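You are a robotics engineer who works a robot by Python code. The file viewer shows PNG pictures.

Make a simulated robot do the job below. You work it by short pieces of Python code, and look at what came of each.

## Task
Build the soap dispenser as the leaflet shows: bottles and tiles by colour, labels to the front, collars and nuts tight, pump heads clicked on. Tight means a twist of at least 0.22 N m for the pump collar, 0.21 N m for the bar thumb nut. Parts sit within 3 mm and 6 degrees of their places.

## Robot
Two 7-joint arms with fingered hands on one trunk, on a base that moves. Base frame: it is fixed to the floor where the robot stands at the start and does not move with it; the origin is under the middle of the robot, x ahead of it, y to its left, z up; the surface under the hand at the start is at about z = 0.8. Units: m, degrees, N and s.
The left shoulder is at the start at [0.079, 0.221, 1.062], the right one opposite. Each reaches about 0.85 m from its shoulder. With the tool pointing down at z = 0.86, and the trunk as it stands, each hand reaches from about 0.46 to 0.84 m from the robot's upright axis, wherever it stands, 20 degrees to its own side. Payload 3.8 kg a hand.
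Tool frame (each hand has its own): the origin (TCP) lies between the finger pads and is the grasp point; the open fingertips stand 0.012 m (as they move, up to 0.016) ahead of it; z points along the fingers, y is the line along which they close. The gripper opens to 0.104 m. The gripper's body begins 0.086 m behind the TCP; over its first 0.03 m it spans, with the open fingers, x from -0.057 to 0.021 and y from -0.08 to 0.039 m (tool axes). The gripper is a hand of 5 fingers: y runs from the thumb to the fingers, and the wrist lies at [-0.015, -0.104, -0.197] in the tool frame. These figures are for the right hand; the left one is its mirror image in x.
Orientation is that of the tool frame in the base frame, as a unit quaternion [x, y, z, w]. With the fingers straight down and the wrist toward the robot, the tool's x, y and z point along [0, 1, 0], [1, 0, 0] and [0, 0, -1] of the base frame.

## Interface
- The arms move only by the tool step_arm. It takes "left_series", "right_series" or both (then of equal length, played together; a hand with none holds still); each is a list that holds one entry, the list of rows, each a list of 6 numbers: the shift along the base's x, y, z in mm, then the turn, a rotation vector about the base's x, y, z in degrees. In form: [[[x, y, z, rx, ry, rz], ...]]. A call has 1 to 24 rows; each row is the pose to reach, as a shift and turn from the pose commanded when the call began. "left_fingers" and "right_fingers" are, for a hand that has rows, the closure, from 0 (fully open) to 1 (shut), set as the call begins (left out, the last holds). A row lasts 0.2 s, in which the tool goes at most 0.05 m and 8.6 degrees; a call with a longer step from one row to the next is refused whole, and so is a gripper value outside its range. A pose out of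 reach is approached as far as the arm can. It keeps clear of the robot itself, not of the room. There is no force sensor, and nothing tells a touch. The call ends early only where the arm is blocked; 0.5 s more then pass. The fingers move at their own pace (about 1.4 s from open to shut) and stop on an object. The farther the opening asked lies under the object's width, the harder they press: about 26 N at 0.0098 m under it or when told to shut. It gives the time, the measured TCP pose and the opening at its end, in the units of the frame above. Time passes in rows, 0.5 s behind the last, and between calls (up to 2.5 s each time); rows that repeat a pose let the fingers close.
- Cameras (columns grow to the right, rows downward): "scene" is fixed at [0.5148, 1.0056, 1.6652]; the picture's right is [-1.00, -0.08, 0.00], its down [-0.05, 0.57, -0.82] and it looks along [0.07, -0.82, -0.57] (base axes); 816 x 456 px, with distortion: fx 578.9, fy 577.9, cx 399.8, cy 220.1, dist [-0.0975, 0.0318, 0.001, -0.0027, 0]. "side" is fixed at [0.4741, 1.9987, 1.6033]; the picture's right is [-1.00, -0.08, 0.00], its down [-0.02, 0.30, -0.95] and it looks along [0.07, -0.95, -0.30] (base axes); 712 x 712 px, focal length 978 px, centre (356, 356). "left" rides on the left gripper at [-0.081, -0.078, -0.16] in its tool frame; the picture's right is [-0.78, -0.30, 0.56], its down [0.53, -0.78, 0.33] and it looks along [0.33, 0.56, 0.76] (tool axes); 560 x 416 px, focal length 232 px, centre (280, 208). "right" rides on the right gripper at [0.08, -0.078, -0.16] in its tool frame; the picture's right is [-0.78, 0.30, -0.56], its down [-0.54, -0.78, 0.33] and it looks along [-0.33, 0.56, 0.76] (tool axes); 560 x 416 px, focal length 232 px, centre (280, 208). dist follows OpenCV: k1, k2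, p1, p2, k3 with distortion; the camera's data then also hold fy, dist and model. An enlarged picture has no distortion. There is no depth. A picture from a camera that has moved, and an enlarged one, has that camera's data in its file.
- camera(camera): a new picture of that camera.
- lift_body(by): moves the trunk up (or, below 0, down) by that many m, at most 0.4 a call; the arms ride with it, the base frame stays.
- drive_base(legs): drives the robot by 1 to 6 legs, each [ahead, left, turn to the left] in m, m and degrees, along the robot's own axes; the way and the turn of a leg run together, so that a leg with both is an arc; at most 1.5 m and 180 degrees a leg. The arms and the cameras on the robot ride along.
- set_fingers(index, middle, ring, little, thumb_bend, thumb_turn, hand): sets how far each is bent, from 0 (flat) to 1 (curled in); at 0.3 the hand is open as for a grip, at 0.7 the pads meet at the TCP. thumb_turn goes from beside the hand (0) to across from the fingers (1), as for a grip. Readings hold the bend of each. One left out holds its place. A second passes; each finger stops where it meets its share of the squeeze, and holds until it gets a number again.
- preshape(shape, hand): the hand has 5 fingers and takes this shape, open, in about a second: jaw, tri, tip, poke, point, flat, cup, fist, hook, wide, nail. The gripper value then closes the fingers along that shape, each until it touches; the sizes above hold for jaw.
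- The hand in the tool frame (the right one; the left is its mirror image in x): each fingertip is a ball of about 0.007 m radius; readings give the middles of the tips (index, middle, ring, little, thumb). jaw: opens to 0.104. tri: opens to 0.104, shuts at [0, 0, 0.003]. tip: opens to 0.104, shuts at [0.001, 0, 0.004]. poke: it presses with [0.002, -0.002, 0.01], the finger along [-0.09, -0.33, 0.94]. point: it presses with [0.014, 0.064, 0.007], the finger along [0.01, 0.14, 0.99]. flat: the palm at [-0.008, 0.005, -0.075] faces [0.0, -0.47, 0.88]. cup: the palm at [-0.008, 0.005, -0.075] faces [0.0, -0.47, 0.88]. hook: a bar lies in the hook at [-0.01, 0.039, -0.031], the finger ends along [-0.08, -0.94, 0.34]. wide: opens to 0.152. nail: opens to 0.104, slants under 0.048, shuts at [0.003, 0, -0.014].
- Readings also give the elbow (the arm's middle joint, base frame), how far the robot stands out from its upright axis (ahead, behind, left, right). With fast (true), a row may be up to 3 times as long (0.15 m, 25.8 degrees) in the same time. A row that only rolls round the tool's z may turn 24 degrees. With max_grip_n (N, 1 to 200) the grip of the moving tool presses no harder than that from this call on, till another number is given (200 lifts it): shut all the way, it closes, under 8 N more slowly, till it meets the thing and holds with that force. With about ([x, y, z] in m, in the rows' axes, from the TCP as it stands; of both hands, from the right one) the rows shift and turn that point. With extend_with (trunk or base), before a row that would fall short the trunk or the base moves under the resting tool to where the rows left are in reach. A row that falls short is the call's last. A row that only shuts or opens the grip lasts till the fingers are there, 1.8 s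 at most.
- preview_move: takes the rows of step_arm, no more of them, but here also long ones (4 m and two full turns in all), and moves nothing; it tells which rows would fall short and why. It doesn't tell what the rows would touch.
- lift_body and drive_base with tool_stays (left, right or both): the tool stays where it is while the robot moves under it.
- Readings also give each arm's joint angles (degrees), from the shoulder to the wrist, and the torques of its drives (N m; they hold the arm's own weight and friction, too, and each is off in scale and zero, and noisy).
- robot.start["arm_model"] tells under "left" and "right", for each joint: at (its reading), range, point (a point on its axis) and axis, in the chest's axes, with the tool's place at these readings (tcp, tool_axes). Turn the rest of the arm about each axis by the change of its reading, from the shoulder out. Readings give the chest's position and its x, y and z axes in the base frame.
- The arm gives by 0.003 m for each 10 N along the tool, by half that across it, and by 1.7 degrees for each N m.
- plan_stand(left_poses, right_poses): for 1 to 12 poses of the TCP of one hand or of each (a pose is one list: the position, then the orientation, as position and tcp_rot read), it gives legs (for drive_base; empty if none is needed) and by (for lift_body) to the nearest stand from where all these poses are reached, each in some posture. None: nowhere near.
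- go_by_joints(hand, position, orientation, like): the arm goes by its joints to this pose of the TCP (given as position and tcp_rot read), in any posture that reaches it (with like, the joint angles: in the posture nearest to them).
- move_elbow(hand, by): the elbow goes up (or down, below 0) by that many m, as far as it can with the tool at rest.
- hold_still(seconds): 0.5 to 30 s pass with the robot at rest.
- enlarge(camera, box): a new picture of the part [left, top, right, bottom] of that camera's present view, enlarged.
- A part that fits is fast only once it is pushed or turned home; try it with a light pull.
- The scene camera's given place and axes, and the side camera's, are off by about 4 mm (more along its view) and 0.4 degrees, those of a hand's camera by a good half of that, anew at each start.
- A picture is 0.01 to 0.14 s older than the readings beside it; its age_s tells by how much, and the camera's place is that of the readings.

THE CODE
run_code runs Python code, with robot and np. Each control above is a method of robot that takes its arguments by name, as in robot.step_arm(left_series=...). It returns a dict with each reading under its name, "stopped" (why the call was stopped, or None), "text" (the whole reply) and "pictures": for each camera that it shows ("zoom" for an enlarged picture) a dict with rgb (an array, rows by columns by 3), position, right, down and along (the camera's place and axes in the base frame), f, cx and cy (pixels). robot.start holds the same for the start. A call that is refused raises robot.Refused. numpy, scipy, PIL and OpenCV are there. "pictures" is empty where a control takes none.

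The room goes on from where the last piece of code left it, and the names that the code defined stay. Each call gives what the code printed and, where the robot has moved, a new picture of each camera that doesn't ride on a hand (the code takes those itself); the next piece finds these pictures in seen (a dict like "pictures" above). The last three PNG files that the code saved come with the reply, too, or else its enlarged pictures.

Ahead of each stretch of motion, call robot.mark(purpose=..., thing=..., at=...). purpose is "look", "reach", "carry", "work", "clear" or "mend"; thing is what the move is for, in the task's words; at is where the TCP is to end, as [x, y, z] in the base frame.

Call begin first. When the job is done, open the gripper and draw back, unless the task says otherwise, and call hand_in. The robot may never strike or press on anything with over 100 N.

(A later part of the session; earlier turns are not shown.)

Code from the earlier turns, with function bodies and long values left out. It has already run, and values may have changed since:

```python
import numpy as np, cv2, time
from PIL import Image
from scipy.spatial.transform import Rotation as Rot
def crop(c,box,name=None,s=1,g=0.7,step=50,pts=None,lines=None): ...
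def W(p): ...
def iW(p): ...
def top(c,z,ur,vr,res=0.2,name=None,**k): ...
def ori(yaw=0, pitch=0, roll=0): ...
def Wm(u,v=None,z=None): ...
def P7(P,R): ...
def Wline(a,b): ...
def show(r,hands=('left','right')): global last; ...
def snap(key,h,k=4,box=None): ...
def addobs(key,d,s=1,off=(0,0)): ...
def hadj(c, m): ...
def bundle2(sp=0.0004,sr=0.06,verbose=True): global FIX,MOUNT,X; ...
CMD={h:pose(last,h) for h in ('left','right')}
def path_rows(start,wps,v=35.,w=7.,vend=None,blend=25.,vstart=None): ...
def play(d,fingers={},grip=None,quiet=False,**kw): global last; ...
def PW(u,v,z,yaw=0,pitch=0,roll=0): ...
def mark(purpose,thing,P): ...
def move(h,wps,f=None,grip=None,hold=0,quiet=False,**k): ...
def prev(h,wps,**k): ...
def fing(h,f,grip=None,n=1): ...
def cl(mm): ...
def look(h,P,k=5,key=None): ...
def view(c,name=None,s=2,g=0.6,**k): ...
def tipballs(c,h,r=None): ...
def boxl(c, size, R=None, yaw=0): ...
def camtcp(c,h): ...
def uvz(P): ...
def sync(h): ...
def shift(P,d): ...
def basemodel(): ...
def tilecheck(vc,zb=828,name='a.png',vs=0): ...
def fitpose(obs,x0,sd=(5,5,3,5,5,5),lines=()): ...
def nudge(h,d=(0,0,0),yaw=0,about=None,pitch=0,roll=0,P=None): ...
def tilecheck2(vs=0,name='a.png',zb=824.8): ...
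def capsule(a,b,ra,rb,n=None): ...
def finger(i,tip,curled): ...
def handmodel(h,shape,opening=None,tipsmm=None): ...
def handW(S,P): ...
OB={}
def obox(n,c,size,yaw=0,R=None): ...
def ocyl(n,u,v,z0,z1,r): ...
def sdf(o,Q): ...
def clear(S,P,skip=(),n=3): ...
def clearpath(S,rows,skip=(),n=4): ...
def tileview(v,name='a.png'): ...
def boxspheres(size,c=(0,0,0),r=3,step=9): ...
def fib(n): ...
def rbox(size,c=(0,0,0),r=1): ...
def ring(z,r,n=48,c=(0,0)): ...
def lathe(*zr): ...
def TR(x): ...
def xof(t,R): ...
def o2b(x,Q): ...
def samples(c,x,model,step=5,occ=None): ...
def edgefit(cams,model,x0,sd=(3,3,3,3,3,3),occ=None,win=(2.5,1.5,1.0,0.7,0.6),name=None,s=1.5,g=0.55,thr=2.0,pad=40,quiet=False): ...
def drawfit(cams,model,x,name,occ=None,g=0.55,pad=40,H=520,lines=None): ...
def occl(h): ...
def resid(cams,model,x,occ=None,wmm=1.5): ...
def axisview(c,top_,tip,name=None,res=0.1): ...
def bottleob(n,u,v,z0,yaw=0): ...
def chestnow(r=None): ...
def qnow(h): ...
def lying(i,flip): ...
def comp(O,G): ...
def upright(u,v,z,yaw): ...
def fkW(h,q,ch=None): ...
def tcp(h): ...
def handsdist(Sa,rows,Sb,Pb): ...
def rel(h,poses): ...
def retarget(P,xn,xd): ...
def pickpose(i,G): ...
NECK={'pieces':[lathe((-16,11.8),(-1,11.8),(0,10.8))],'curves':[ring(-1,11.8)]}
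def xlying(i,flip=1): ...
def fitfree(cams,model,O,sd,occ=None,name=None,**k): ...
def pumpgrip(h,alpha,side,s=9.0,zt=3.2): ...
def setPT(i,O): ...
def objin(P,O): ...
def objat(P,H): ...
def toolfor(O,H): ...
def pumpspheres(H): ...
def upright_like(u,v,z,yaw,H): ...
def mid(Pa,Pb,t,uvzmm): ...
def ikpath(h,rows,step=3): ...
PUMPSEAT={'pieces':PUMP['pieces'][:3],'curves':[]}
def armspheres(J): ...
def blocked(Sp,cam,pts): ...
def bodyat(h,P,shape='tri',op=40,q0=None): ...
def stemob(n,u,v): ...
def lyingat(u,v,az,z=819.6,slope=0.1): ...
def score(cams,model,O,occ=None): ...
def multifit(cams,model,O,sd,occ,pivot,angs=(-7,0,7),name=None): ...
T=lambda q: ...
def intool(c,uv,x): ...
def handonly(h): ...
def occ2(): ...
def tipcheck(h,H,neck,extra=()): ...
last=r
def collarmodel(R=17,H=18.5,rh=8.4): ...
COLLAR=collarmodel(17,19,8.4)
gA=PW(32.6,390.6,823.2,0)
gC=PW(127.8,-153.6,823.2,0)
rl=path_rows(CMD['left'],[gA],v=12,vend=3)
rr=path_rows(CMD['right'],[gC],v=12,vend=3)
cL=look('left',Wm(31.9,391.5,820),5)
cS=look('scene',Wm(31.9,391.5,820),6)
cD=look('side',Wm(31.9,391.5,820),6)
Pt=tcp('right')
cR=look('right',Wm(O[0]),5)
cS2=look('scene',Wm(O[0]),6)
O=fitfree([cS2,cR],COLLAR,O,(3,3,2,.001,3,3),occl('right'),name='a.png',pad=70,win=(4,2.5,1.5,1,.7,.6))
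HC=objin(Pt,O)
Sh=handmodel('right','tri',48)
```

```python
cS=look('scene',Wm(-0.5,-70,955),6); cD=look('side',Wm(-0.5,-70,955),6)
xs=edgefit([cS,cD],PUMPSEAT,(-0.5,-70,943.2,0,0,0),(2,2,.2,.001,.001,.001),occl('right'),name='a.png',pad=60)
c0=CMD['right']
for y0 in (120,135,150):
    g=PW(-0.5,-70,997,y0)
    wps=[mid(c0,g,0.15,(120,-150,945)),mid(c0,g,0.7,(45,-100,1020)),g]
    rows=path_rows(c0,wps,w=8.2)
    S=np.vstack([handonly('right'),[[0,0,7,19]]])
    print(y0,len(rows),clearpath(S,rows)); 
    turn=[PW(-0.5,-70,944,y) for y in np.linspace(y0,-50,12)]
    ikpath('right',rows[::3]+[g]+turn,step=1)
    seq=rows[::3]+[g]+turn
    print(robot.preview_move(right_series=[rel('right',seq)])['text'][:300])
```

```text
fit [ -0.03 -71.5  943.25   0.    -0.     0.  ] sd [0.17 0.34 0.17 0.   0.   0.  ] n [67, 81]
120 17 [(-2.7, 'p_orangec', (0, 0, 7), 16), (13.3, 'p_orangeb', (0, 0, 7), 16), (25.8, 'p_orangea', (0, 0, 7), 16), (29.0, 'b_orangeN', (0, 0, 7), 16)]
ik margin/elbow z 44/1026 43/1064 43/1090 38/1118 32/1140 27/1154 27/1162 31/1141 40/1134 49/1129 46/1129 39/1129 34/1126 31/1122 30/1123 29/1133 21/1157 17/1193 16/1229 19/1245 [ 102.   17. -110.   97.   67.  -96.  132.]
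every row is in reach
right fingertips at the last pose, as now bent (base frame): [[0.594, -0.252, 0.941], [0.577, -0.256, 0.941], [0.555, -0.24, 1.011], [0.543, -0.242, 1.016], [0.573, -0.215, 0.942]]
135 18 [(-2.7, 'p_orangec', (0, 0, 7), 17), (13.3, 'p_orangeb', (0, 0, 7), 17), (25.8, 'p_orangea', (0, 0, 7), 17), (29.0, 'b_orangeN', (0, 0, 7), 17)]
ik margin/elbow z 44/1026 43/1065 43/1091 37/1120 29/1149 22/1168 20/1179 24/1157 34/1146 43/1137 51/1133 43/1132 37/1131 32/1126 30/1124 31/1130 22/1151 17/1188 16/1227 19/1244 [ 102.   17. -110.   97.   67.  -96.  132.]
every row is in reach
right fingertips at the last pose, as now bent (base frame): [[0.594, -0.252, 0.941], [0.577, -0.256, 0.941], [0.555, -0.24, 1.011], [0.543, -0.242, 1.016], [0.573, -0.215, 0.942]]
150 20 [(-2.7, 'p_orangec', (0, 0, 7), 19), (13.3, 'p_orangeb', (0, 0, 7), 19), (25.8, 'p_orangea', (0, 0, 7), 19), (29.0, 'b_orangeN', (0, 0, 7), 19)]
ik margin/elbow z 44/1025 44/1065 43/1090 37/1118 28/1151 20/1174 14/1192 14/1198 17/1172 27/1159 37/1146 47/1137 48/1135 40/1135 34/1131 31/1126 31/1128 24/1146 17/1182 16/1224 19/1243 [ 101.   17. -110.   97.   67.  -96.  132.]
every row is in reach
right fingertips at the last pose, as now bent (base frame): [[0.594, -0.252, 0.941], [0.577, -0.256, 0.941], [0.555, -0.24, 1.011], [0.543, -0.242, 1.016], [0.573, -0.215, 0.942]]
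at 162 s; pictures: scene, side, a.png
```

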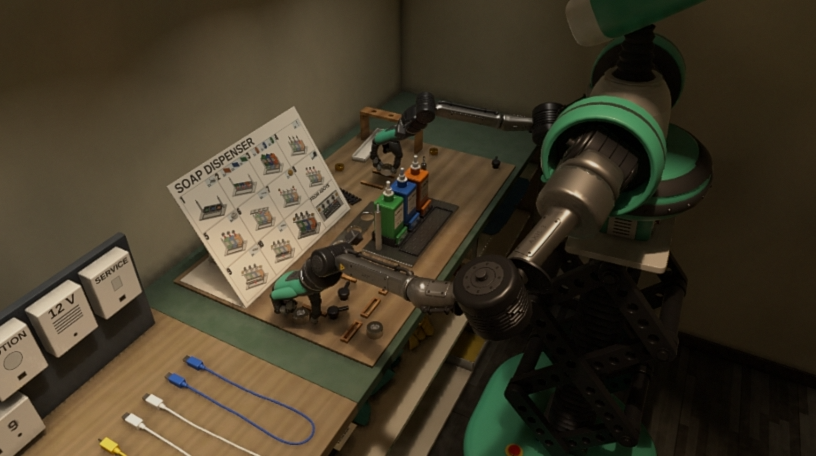

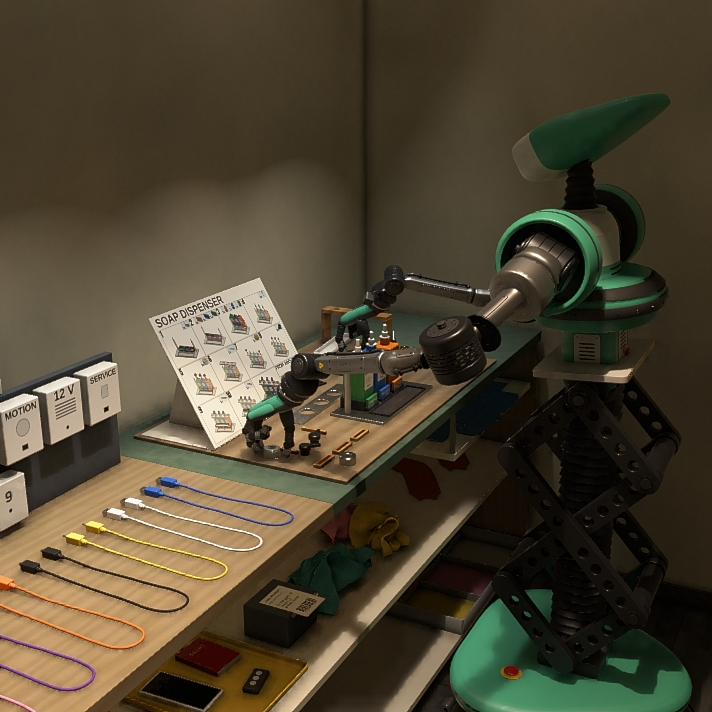

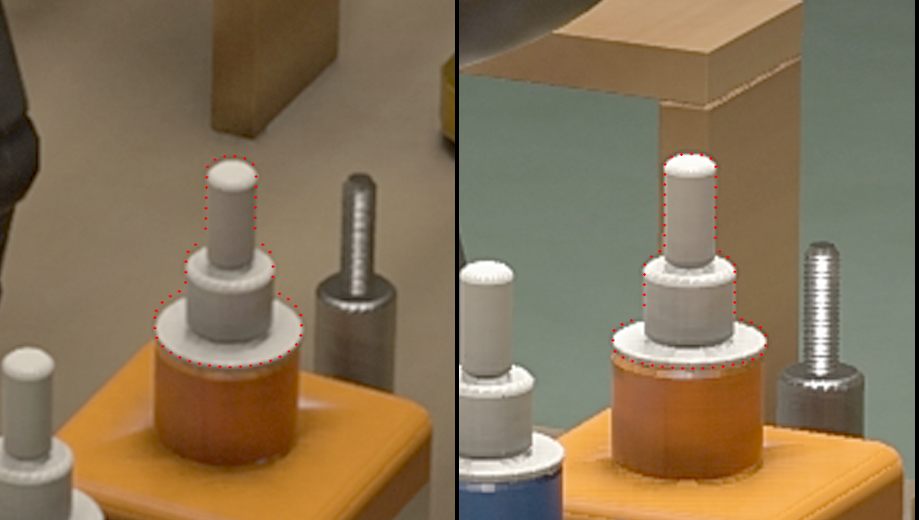

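```python
def colpose(u,v,ztop,yaw,H):
    R=ori(yaw); return (Wm(u,v,ztop)-R.apply(H[0]/1000),R)
g=colpose(-0.3,-70.8,980,140,HC)
wps=[mid(c0,g,0.15,(120,-150,945)),mid(c0,g,0.7,(45,-100,1022)),shift(g,(0,0,28)),g]
rows=path_rows(c0,wps,w=8.0,vend=5); print(len(rows)); print(np.round([uvz(P)[:4] for P in rows[-7:]],1))
r=play({'right':rows})
def colcheck(h,H,u,v,k=5):
    Pt=tcp(h); O=objat(Pt,H)
    cH=look(h,Wm(O[0]),k); cS=look('scene',Wm(u,v,O[0][2]-12),6); cD=look('side',Wm(u,v,O[0][2]-12),6)
    Image.fromarray(np.hstack([view(cH,s=1.5)[:620],crop(cS,[308,127,508,327],s=3.1),crop(cD,[256,256,456,456],s=3.1)])).save('b.png')
    print('collar by hand pose',np.round(O[0],1)); return O,cH,cS,cD
O,cH,cS,cD=colcheck('right',HC,-0.3,-70.8)
```

```text
21
[[  30.4  -91.  1016.7  111.4]
 [  22.1  -85.8 1013.6  119.1]
 [  13.8  -80.6 1010.6  126.7]
 [   5.6  -75.6 1007.6  134.2]
 [   0.4  -72.4 1000.2  139. ]
 [  -0.6  -71.7  986.4  140. ]
 [  -0.6  -71.7  977.3  140. ]]
right uvz [ -0.9 -72.  977.6] yaw/pitch/roll [139.9  -0.1  -0.2] open 0.0241 tri q [74.5, 18.7, -62.2, 64.1, 101.1, -104.5, -93.3]
   err mm [-0.3 -0.3  0.3] deg [ 0.14 -0.18 -0.09] t 166.3
collar by hand pose [ -1.2 -71.4 979.9]
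at 166 s; pictures: scene, side
```

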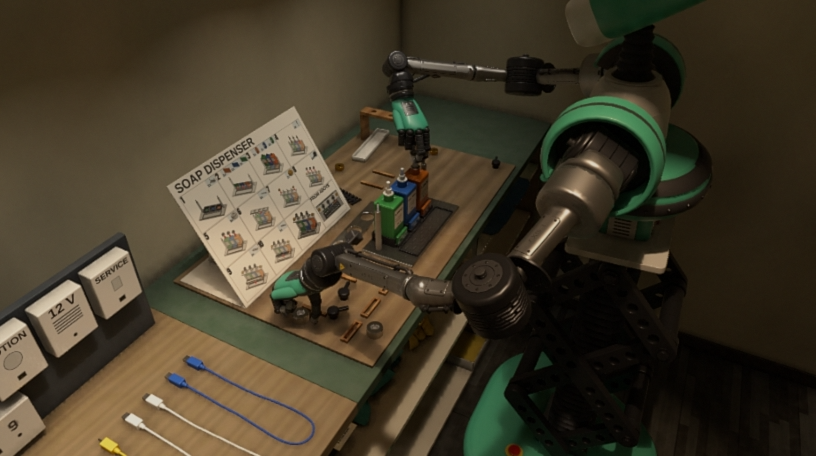

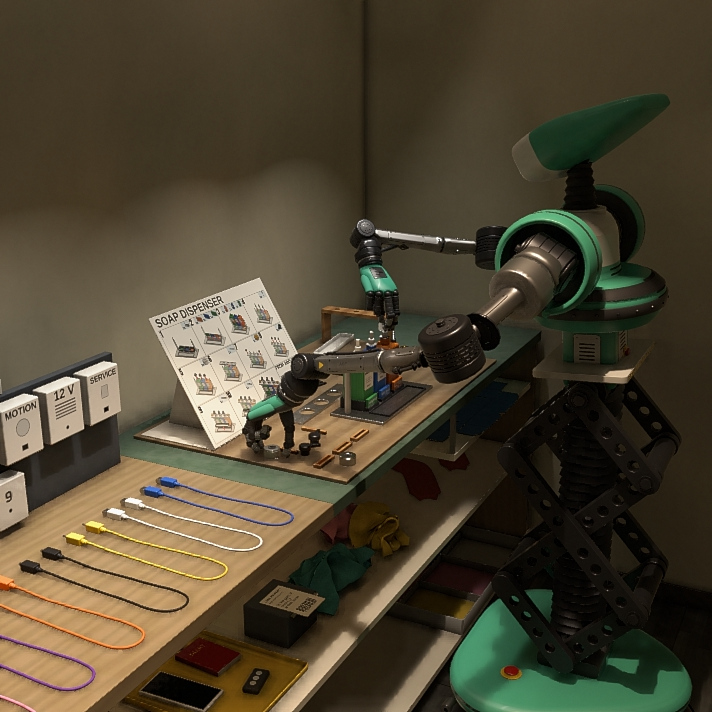

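```python
import os; print(os.getcwd(),[ (f,os.path.getsize(f)) for f in os.listdir('.') if f.endswith('.png')])
Image.fromarray(np.hstack([view(cH,s=1.5)[:620],crop(cS,[308,127,508,327],s=3.1)[:620],crop(cD,[256,256,456,456],s=3.1)[:620]])).save('c.png')
O=fitfree([cS,cD,cH],COLLAR,O,(2,2,1,.001,1,1),occl('right'),name='a.png',pad=60)
```

```text
/workdir/runs/start0 [('a.png', 410789), ('c.png', 701110), ('b.png', 1224338)]
fit [ -1.57 -73.84 980.53] axis [ 0.0021 -0.0103  0.9999] moved [-0.39 -2.4   0.59  0.    0.44  0.49]
at 166 s; pictures: a.png
```

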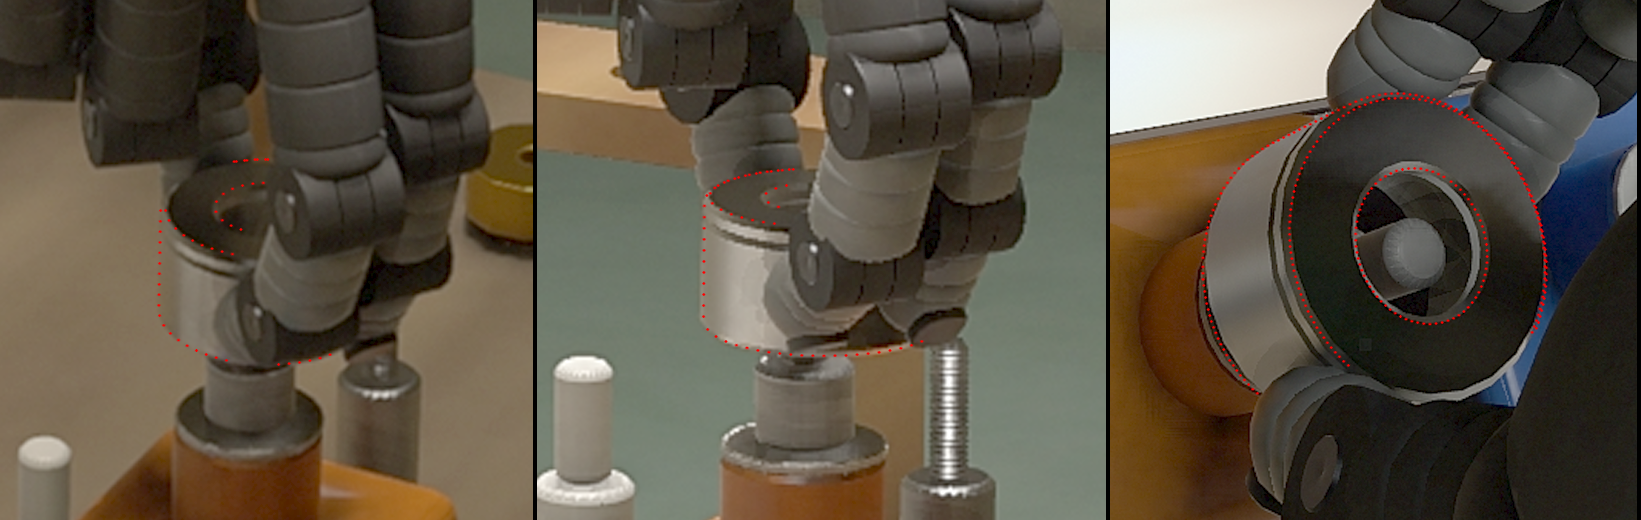

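```python
def onz(c,uv,z):
    d=c.ray(np.array(uv,float)); t=(z/1000-c.pos[2])/d[2]; return iW(c.pos+d*t)*1000
top(cH,973.2,(-22,18),(-92,-52),0.08,'a.png',grid=5); top(cH,980.3,(-22,18),(-92,-52),0.08,'b.png',grid=5)
Image.fromarray(np.hstack([np.array(Image.open('a.png')),np.array(Image.open('b.png'))])).save('c.png'); os.remove('a.png'); os.remove('b.png')
xh=edgefit([cH],COLLAR,(-1.5,-73,980.3,0,0,0),(2,2,.001,.001,.001,.001),occl('right'))
xf=edgefit([cS,cD],COLLAR,(-1.5,-73,980.3,0,0,0),(2,2,.5,.001,.001,.001),occl('right'))
STEM=dict(pieces=[lathe((30.5,3),(29.5,4),(20,4))])
xt=edgefit([cH],STEM,(0,-70.5,943.2,0,0,0),(3,3,.001,.001,.001,.001),None,name='a.png',win=(3,2,1,.7,.6))
xs=edgefit([cS,cD],NECK,(-0.5,-70,943.2,0,0,0),(2,2,.2,.001,.001,.001),occl('right'),name='b.png')
```

```text
fit [ -1.78 -73.54 980.3   -0.     0.    -0.  ] sd [0.07 0.07 0.   0.   0.   0.  ] n [179]
fit [ -1.35 -73.92 980.53   0.    -0.     0.  ] sd [0.23 0.43 0.2  0.   0.   0.  ] n [60, 78]
fit [ -1.37 -69.55 943.2    0.     0.    -0.  ] sd [0.09 0.17 0.   0.   0.   0.  ] n [29]
fit [  0.75 -73.09 943.36  -0.     0.     0.  ] sd [0.16 0.31 0.14 0.   0.   0.  ] n [97, 90]
at 166 s; pictures: c.png, a.png, b.png
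```

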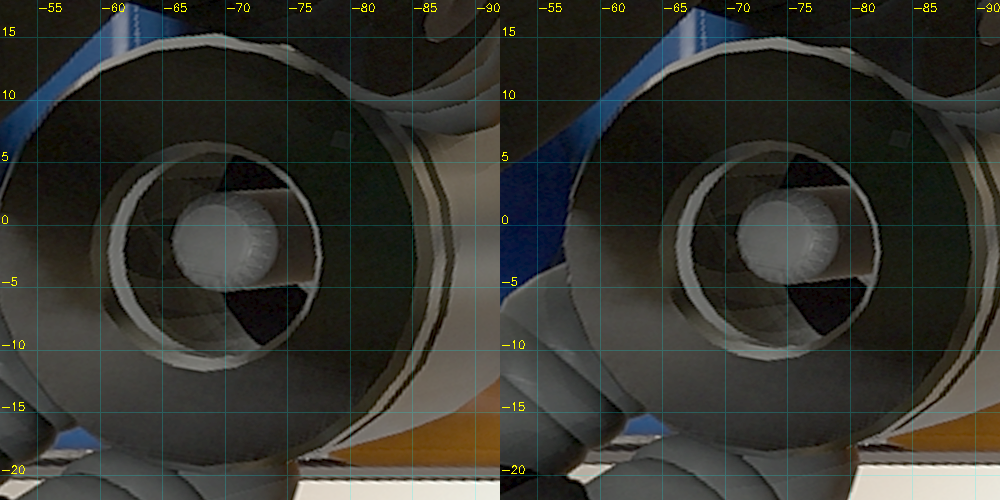

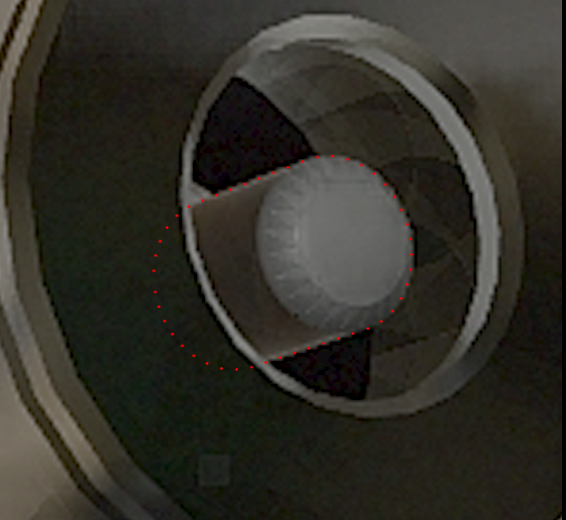

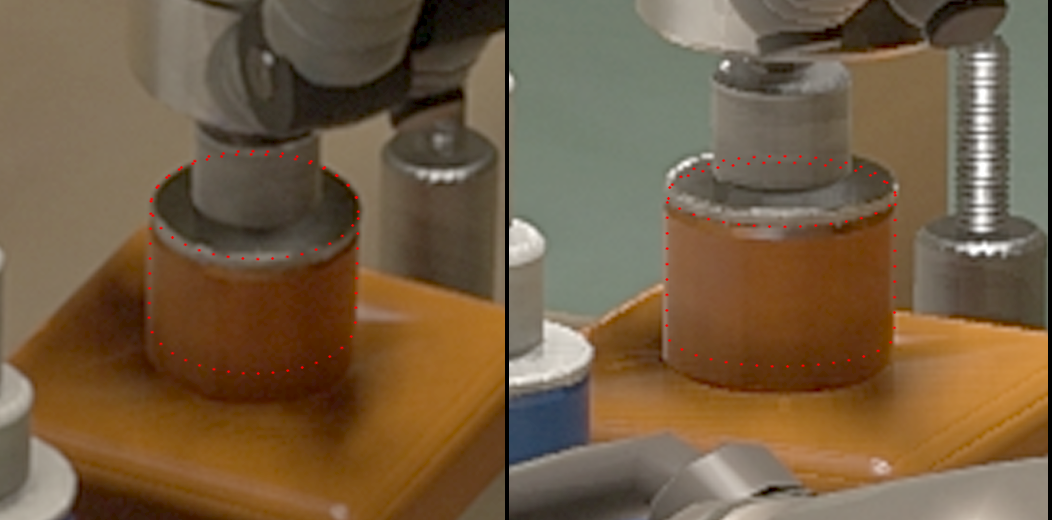

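```python
HC=(np.array([0.3,0.1,-2.7]),HC[1])
c0=CMD['right']
r=move('right',[shift(c0,(0.5,3.8,-3)),shift(c0,(0.5,3.8,-13.5))],v=5,vend=3,vstart=3,blend=3)
def colcheck(h,H,u,v,k=5):
    Pt=tcp(h); O=objat(Pt,H)
    cH=look(h,Wm(O[0]),k); cS=look('scene',Wm(u,v,O[0][2]-12),6); cD=look('side',Wm(u,v,O[0][2]-12),6)
    oc=occl(h)
    x=edgefit([cS,cD,cH],COLLAR,np.r_[O[0],0,0,0],(2,2,1,.001,.5,.5),oc,name='a.png',pad=60,quiet=True)
    xh=edgefit([cH],COLLAR,x,(2,2,.001,.001,.001,.001),oc,quiet=True)
    xt=edgefit([cH],dict(pieces=[lathe((30.5,3),(29.5,4),(25,4))]),(xh[0],xh[1],943.2,0,0,0),(3,3,.001,.001,.001,.001),None,win=(3,2,1,.7,.6),quiet=True,name='b.png',pad=110)
    print('by hand pose',np.round(O[0],1),'collar',np.round(x,2),'hand cam: collar',np.round(xh[:2],2),'stem',np.round(xt[:2],2),'stem-collar',np.round(xt[:2]-xh[:2],2))
    print('torques',last[h+'_joint torques'])
    return x,cH,cS,cD
x,cH,cS,cD=colcheck('right',HC,-0.3,-70.8)
```

```text
right uvz [ -1.3 -67.9 962.7] yaw/pitch/roll [139.9  -0.1  -0.2] open 0.0241 tri q [73.4, 18.0, -62.6, 63.1, 100.1, -103.3, -94.3]
   err mm [-1.2 -0.  -1.1] deg [ 0.14 -0.18 -0.09] t 167.6
by hand pose [ -1.9 -68.3 965.4] collar [ -1.64 -69.22 966.2    0.     0.63  -0.2 ] hand cam: collar [ -1.68 -69.22] stem [ -1.43 -69.43] stem-collar [ 0.25 -0.22]
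torques [14.24, -0.51, 5.33, 5.81, 0.49, 0.0, 0.29]
at 168 s; pictures: scene, side, a.png, b.png
```

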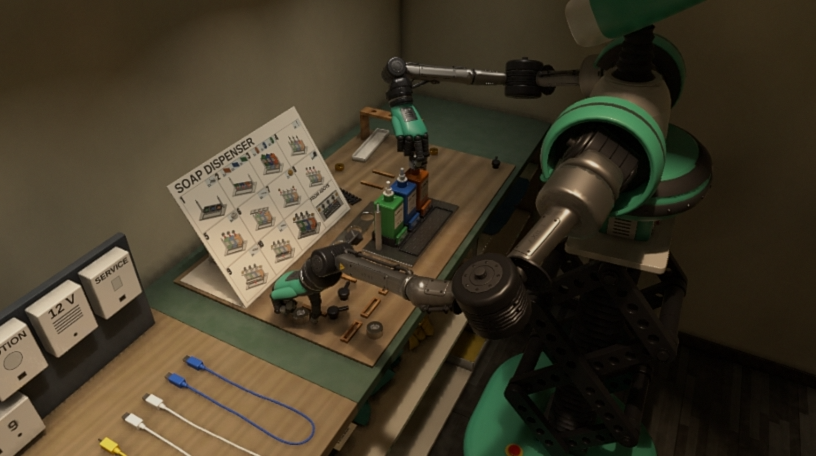

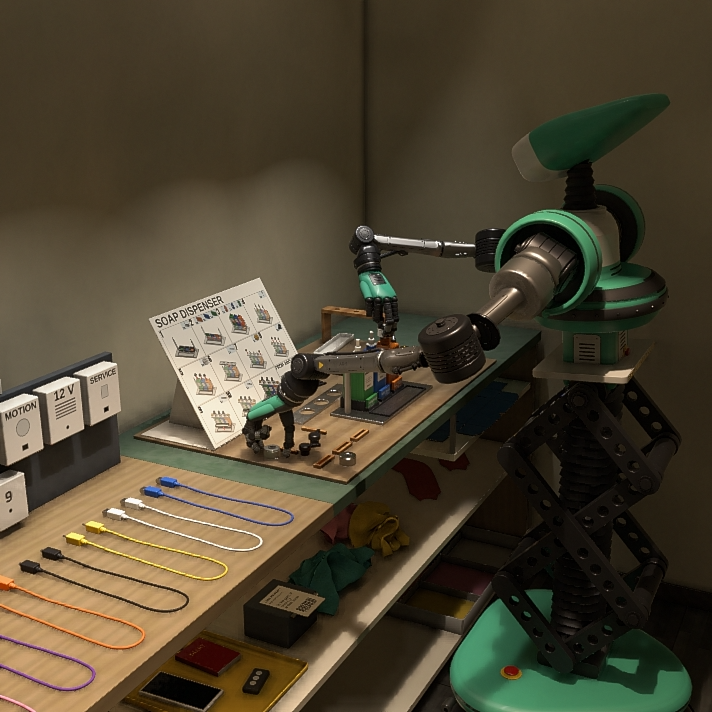

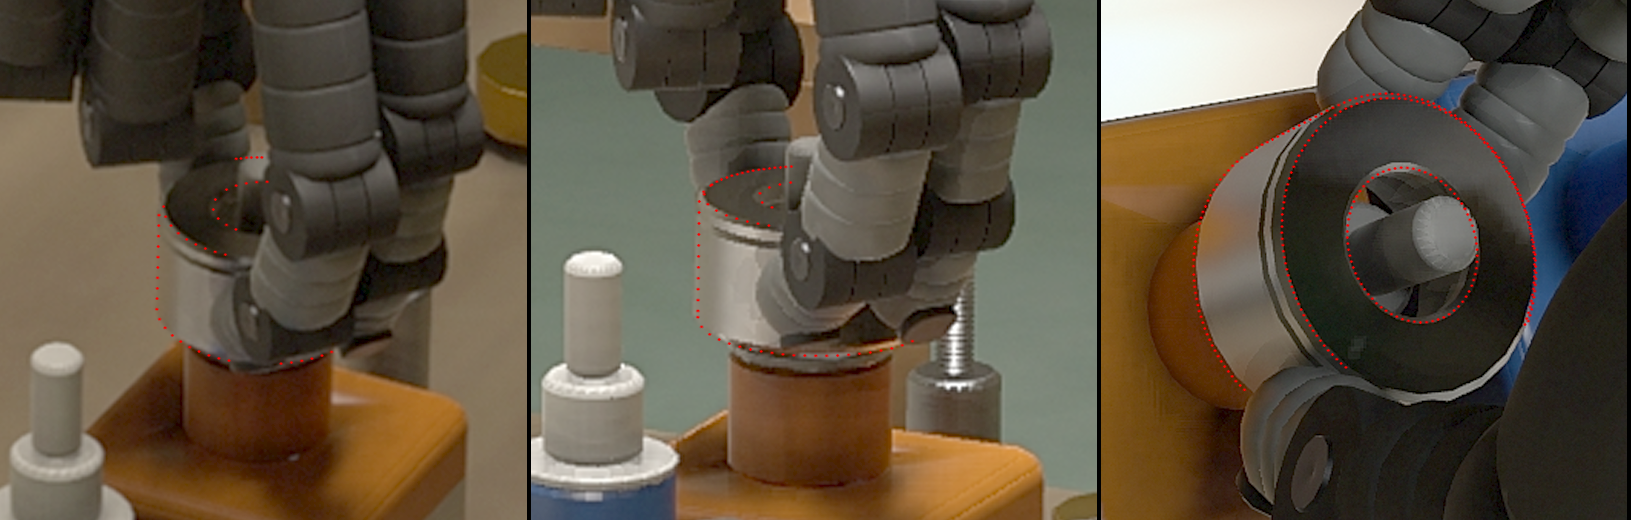

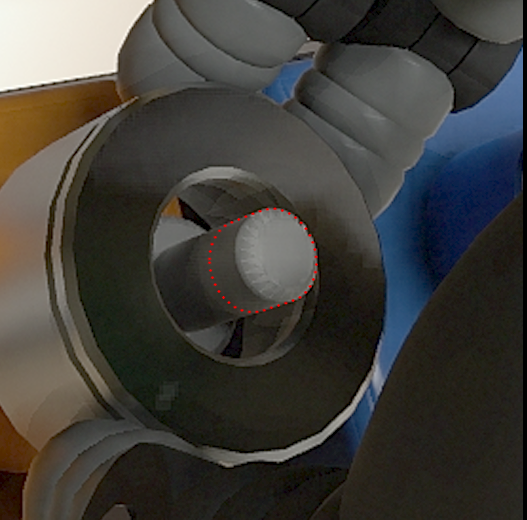

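```python
T0=np.array(last['right_joint torques'])
r=move('right',[shift(CMD['right'],(0.2,0,-12))],v=4,vend=2.5,vstart=3)
print(np.array(last['right_joint torques'])-T0)
x,cH,cS,cD=colcheck('right',HC,-0.3,-70.8)
```

```text
right uvz [ -0.5 -67.5 953.7] yaw/pitch/roll [139.9  -0.2  -0.3] open 0.0241 tri q [72.6, 18.0, -62.8, 62.8, 99.5, -102.7, -95.1]
   err mm [-0.6  0.4  1.9] deg [ 0.11 -0.34 -0.09] t 168.8
[-2.2  -0.07 -1.55 -0.34 -0.15 -0.07  0.06]
by hand pose [ -1.5 -68.2 956.1] collar [ -1.48 -69.41 957.55   0.     0.29   0.21] hand cam: collar [ -1.55 -69.41] stem [ -1.74 -69.26] stem-collar [-0.19  0.15]
torques [12.04, -0.58, 3.78, 5.47, 0.34, -0.07, 0.35]
at 169 s; pictures: scene, side, a.png, b.png
```

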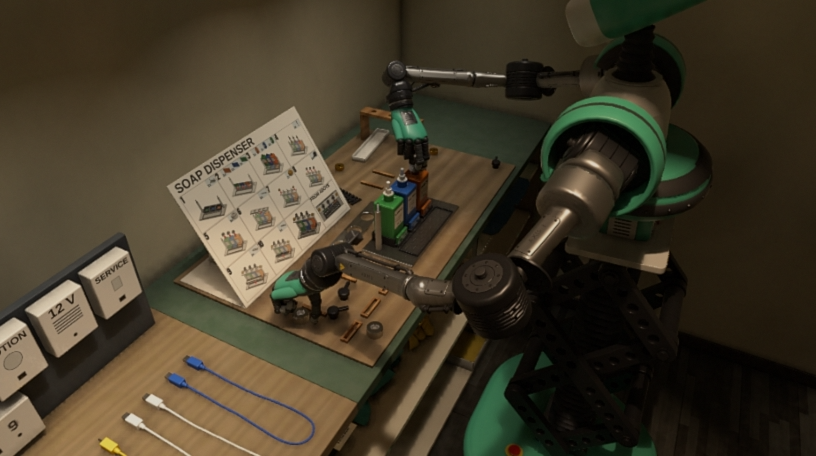

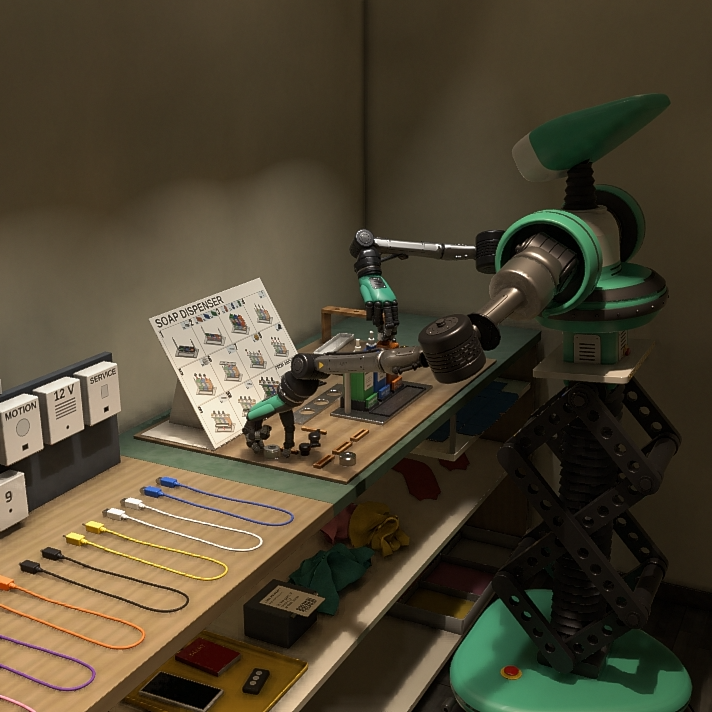

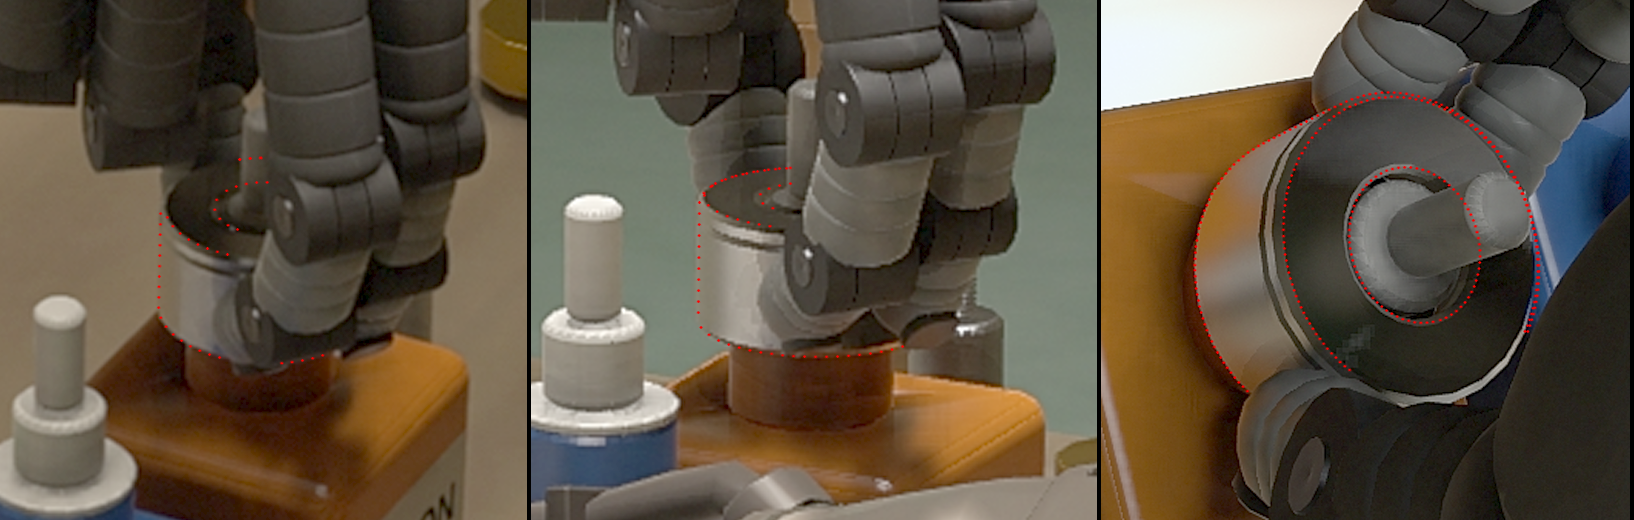

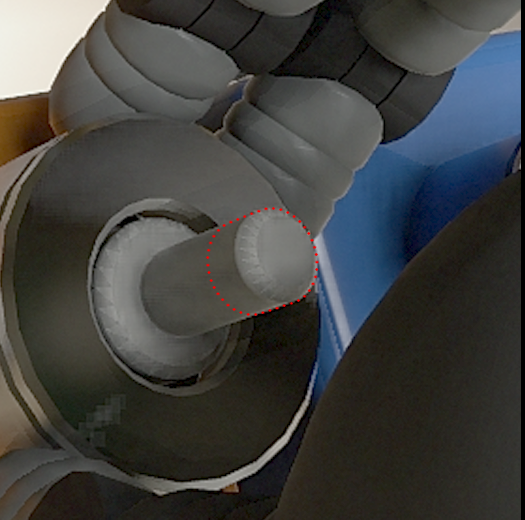

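```python
def turnrows(h,deg,dz=0.,w=16.,d=(0,0),P=None,w0=7.):
    """turn about the vertical through the TCP, eased"""
    P=P or CMD[h]; n=1
    while True:
        st=np.minimum(w,np.minimum(w0+np.arange(n)*w0,w0+np.arange(n)[::-1]*w0))
        if st.sum()>=abs(deg): break
        n+=1
    s=np.cumsum(st)/st.sum()
    return [nudge(h,(d[0]*a,d[1]*a,dz*a),yaw=deg*a,P=P) for a in s]
mark('work','pump collar',CMD['right'])
rows=turnrows('right',-90,-0.7,w=15)
try: r=play({'right':rows})
except robot.Refused as e: print('refused',e)
x,cH,cS,cD=colcheck('right',HC,-0.3,-70.8)
```

```text
right uvz [  0.6 -68.2 951.9] yaw/pitch/roll [50.   0.5  0.2] open 0.024 tri q [60.0, 41.8, -60.9, 107.8, 62.4, -64.3, 8.2]
   err mm [ 0.6 -0.3  0.8] deg [ 0.55 -0.2  -0.05] t 170.7
by hand pose [ -0.7 -67.9 955.6] collar [ -0.76 -68.8  956.43  -0.     0.05   0.59] hand cam: collar [ -0.89 -68.86] stem [ -0.85 -69.1 ] stem-collar [ 0.04 -0.24]
torques [9.2, 0.78, 4.87, 5.52, 0.14, 0.22, 0.39]
at 171 s; pictures: scene, side, a.png, b.png
```

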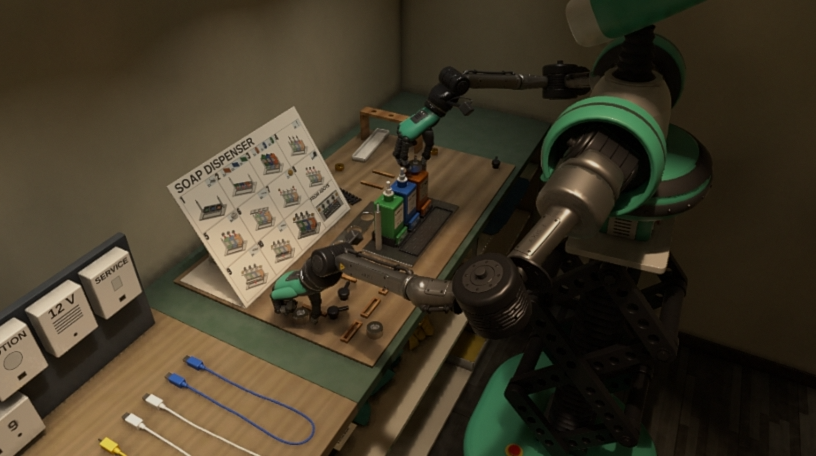

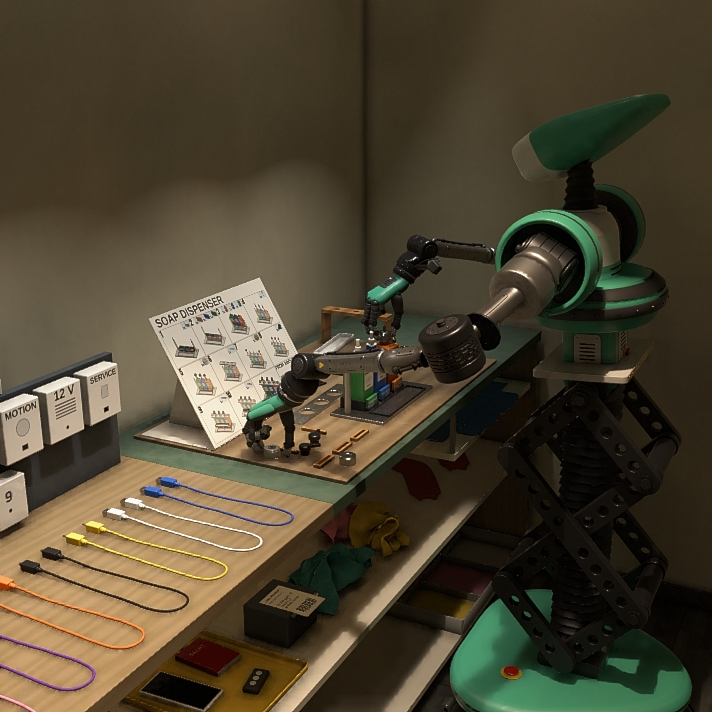

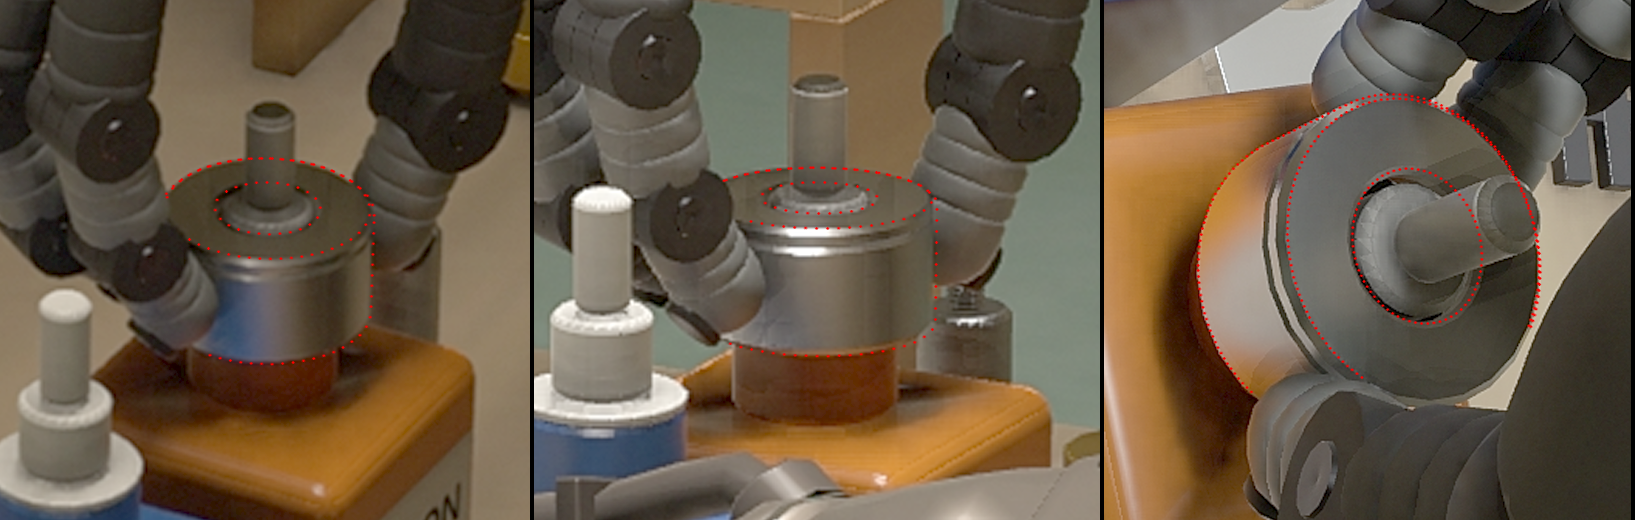

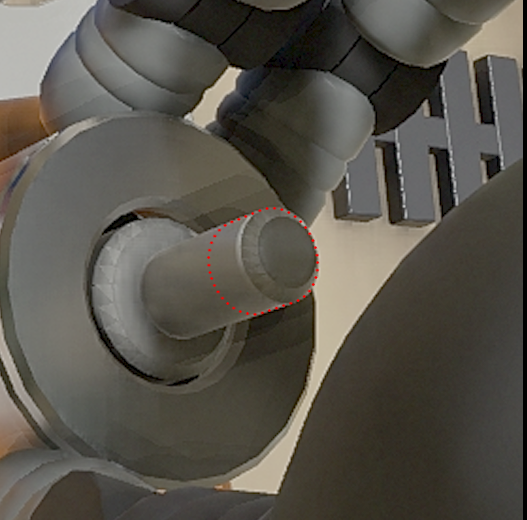

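```python
CZ=[(140,957.55),(50,956.43)]
r=play({'right':turnrows('right',-95,-1.0,w=15)})
x,cH,cS,cD=colcheck('right',HC,-0.3,-70.8); print(last['right_fingertips'])
```

```text
right uvz [  0.9 -68.  950.3] yaw/pitch/roll [-45.3   0.3   0.4] open 0.0244 tri q [70.5, 19.9, -75.8, 100.0, 33.4, -115.3, 110.3]
   err mm [ 0.8 -0.1  0.2] deg [ 0.07 -0.51 -0.26] t 172.7
by hand pose [  0.5 -67.7 953.8] collar [ -0.88 -67.02 956.23   0.    -0.11   0.08] hand cam: collar [ -0.95 -66.99] stem [ -1.28 -67.17] stem-collar [-0.34 -0.18]
torques [10.57, -2.09, 4.53, 4.5, 0.12, 0.13, 0.28]
[[0.0085, 0.0191, 0.0044], [-0.0084, 0.0182, 0.0037], [-0.0249, -0.0044, -0.0667], [-0.0367, -0.005, -0.0709], [-0.0008, -0.0221, 0.0033]]
at 173 s; pictures: scene, side, a.png, b.png
```

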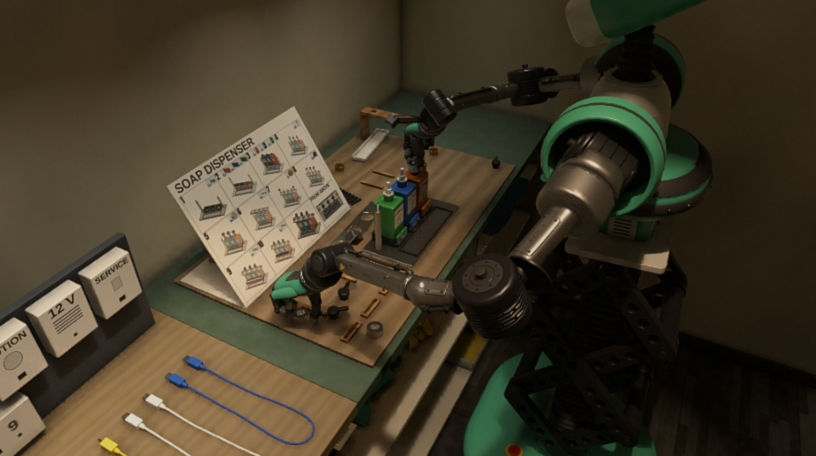

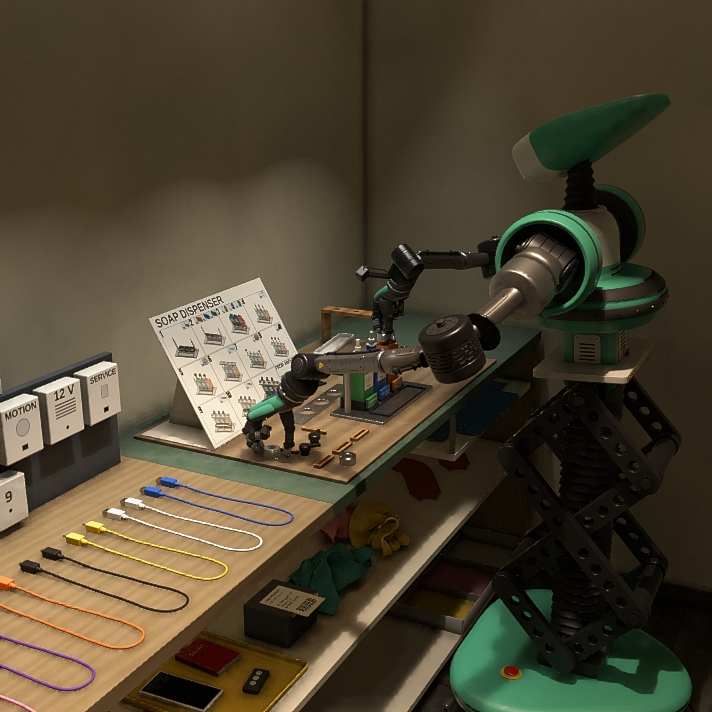

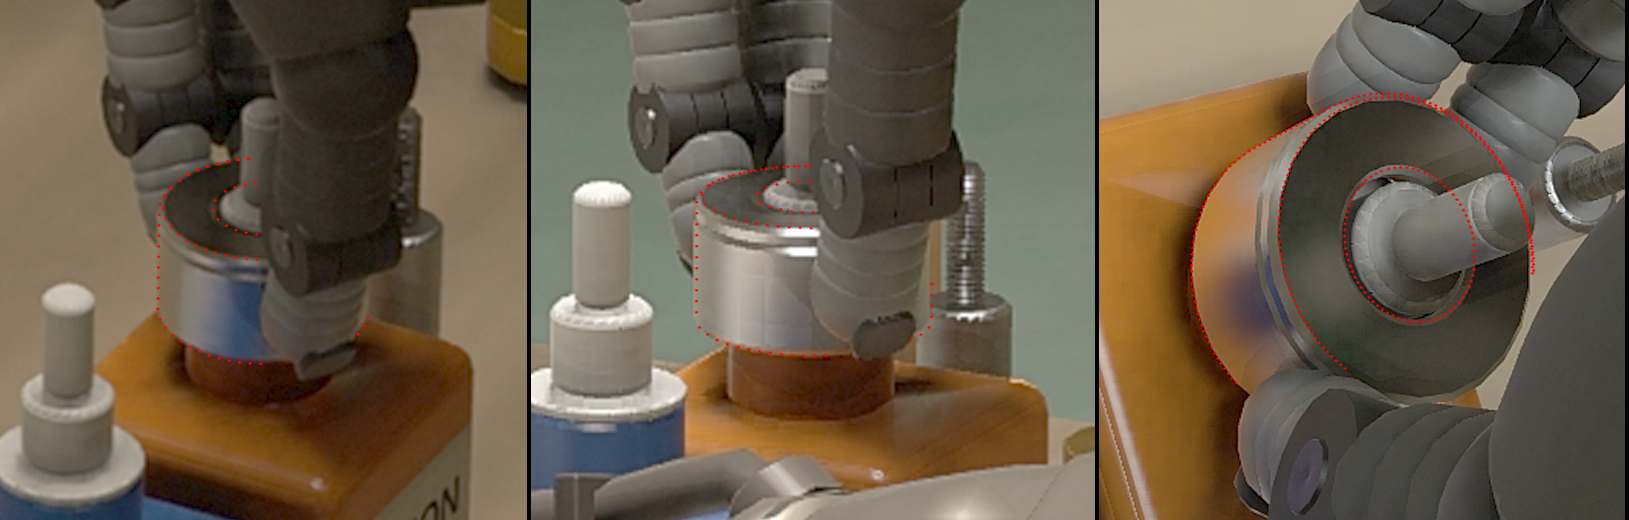

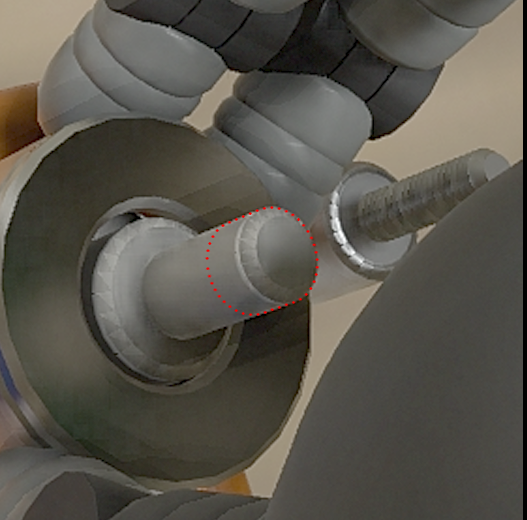

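```python
def colheight(h,u,v,z0,name='a.png'):
    cS=look('scene',Wm(u,v,z0-5),6); cD=look('side',Wm(u,v,z0-5),6); cH=look(h,Wm(u,v,z0),5); oc=occl(h)
    x=edgefit([cS,cD,cH],COLLAR,(u,v,z0,0,0,0),(2,2,1.5,.001,.5,.5),oc,name=name,pad=70,quiet=True)
    print('collar',np.round(x,2),'torques',last[h+'_joint torques']); return x
def stroke(h,u,v,z,y0,y1,dz=-1.5,op=45,grip=14,wb=21,wf=16):
    c=uvz(CMD[h]); e=np.array([u,v,z])-c[:3]
    back=(y0-c[3])%360
    rows=[CMD[h]]+turnrows(h,back,e[2],w=wb,d=e[:2],w0=8)
    play({h:rows},{h:cl(op)},quiet=True)
    rows=[CMD[h]]*2+turnrows(h,y1-y0,dz,w=wf)
    return play({h:rows},{h:1.0},grip=grip)
r=stroke('right',0.2,-67.7,951.3,140,-32)
x=colheight('right',-0.5,-68.4,954.3)
```

```text
right uvz [  0.1 -68.9 949.9] yaw/pitch/roll [-31.9  -0.1   0.3] open 0.0249 tri q [73.0, 25.2, -78.8, 105.3, 35.5, -106.6, 101.7]
   err mm [-0.1 -1.2  0.1] deg [ 0.32 -0.03  0.11] t 180.4
collar [ -1.82 -67.55 954.9    0.     0.01   0.57] torques [11.91, -1.44, 5.59, 4.52, -0.13, -0.22, 0.28]
at 180 s; pictures: scene, side, a.png
```

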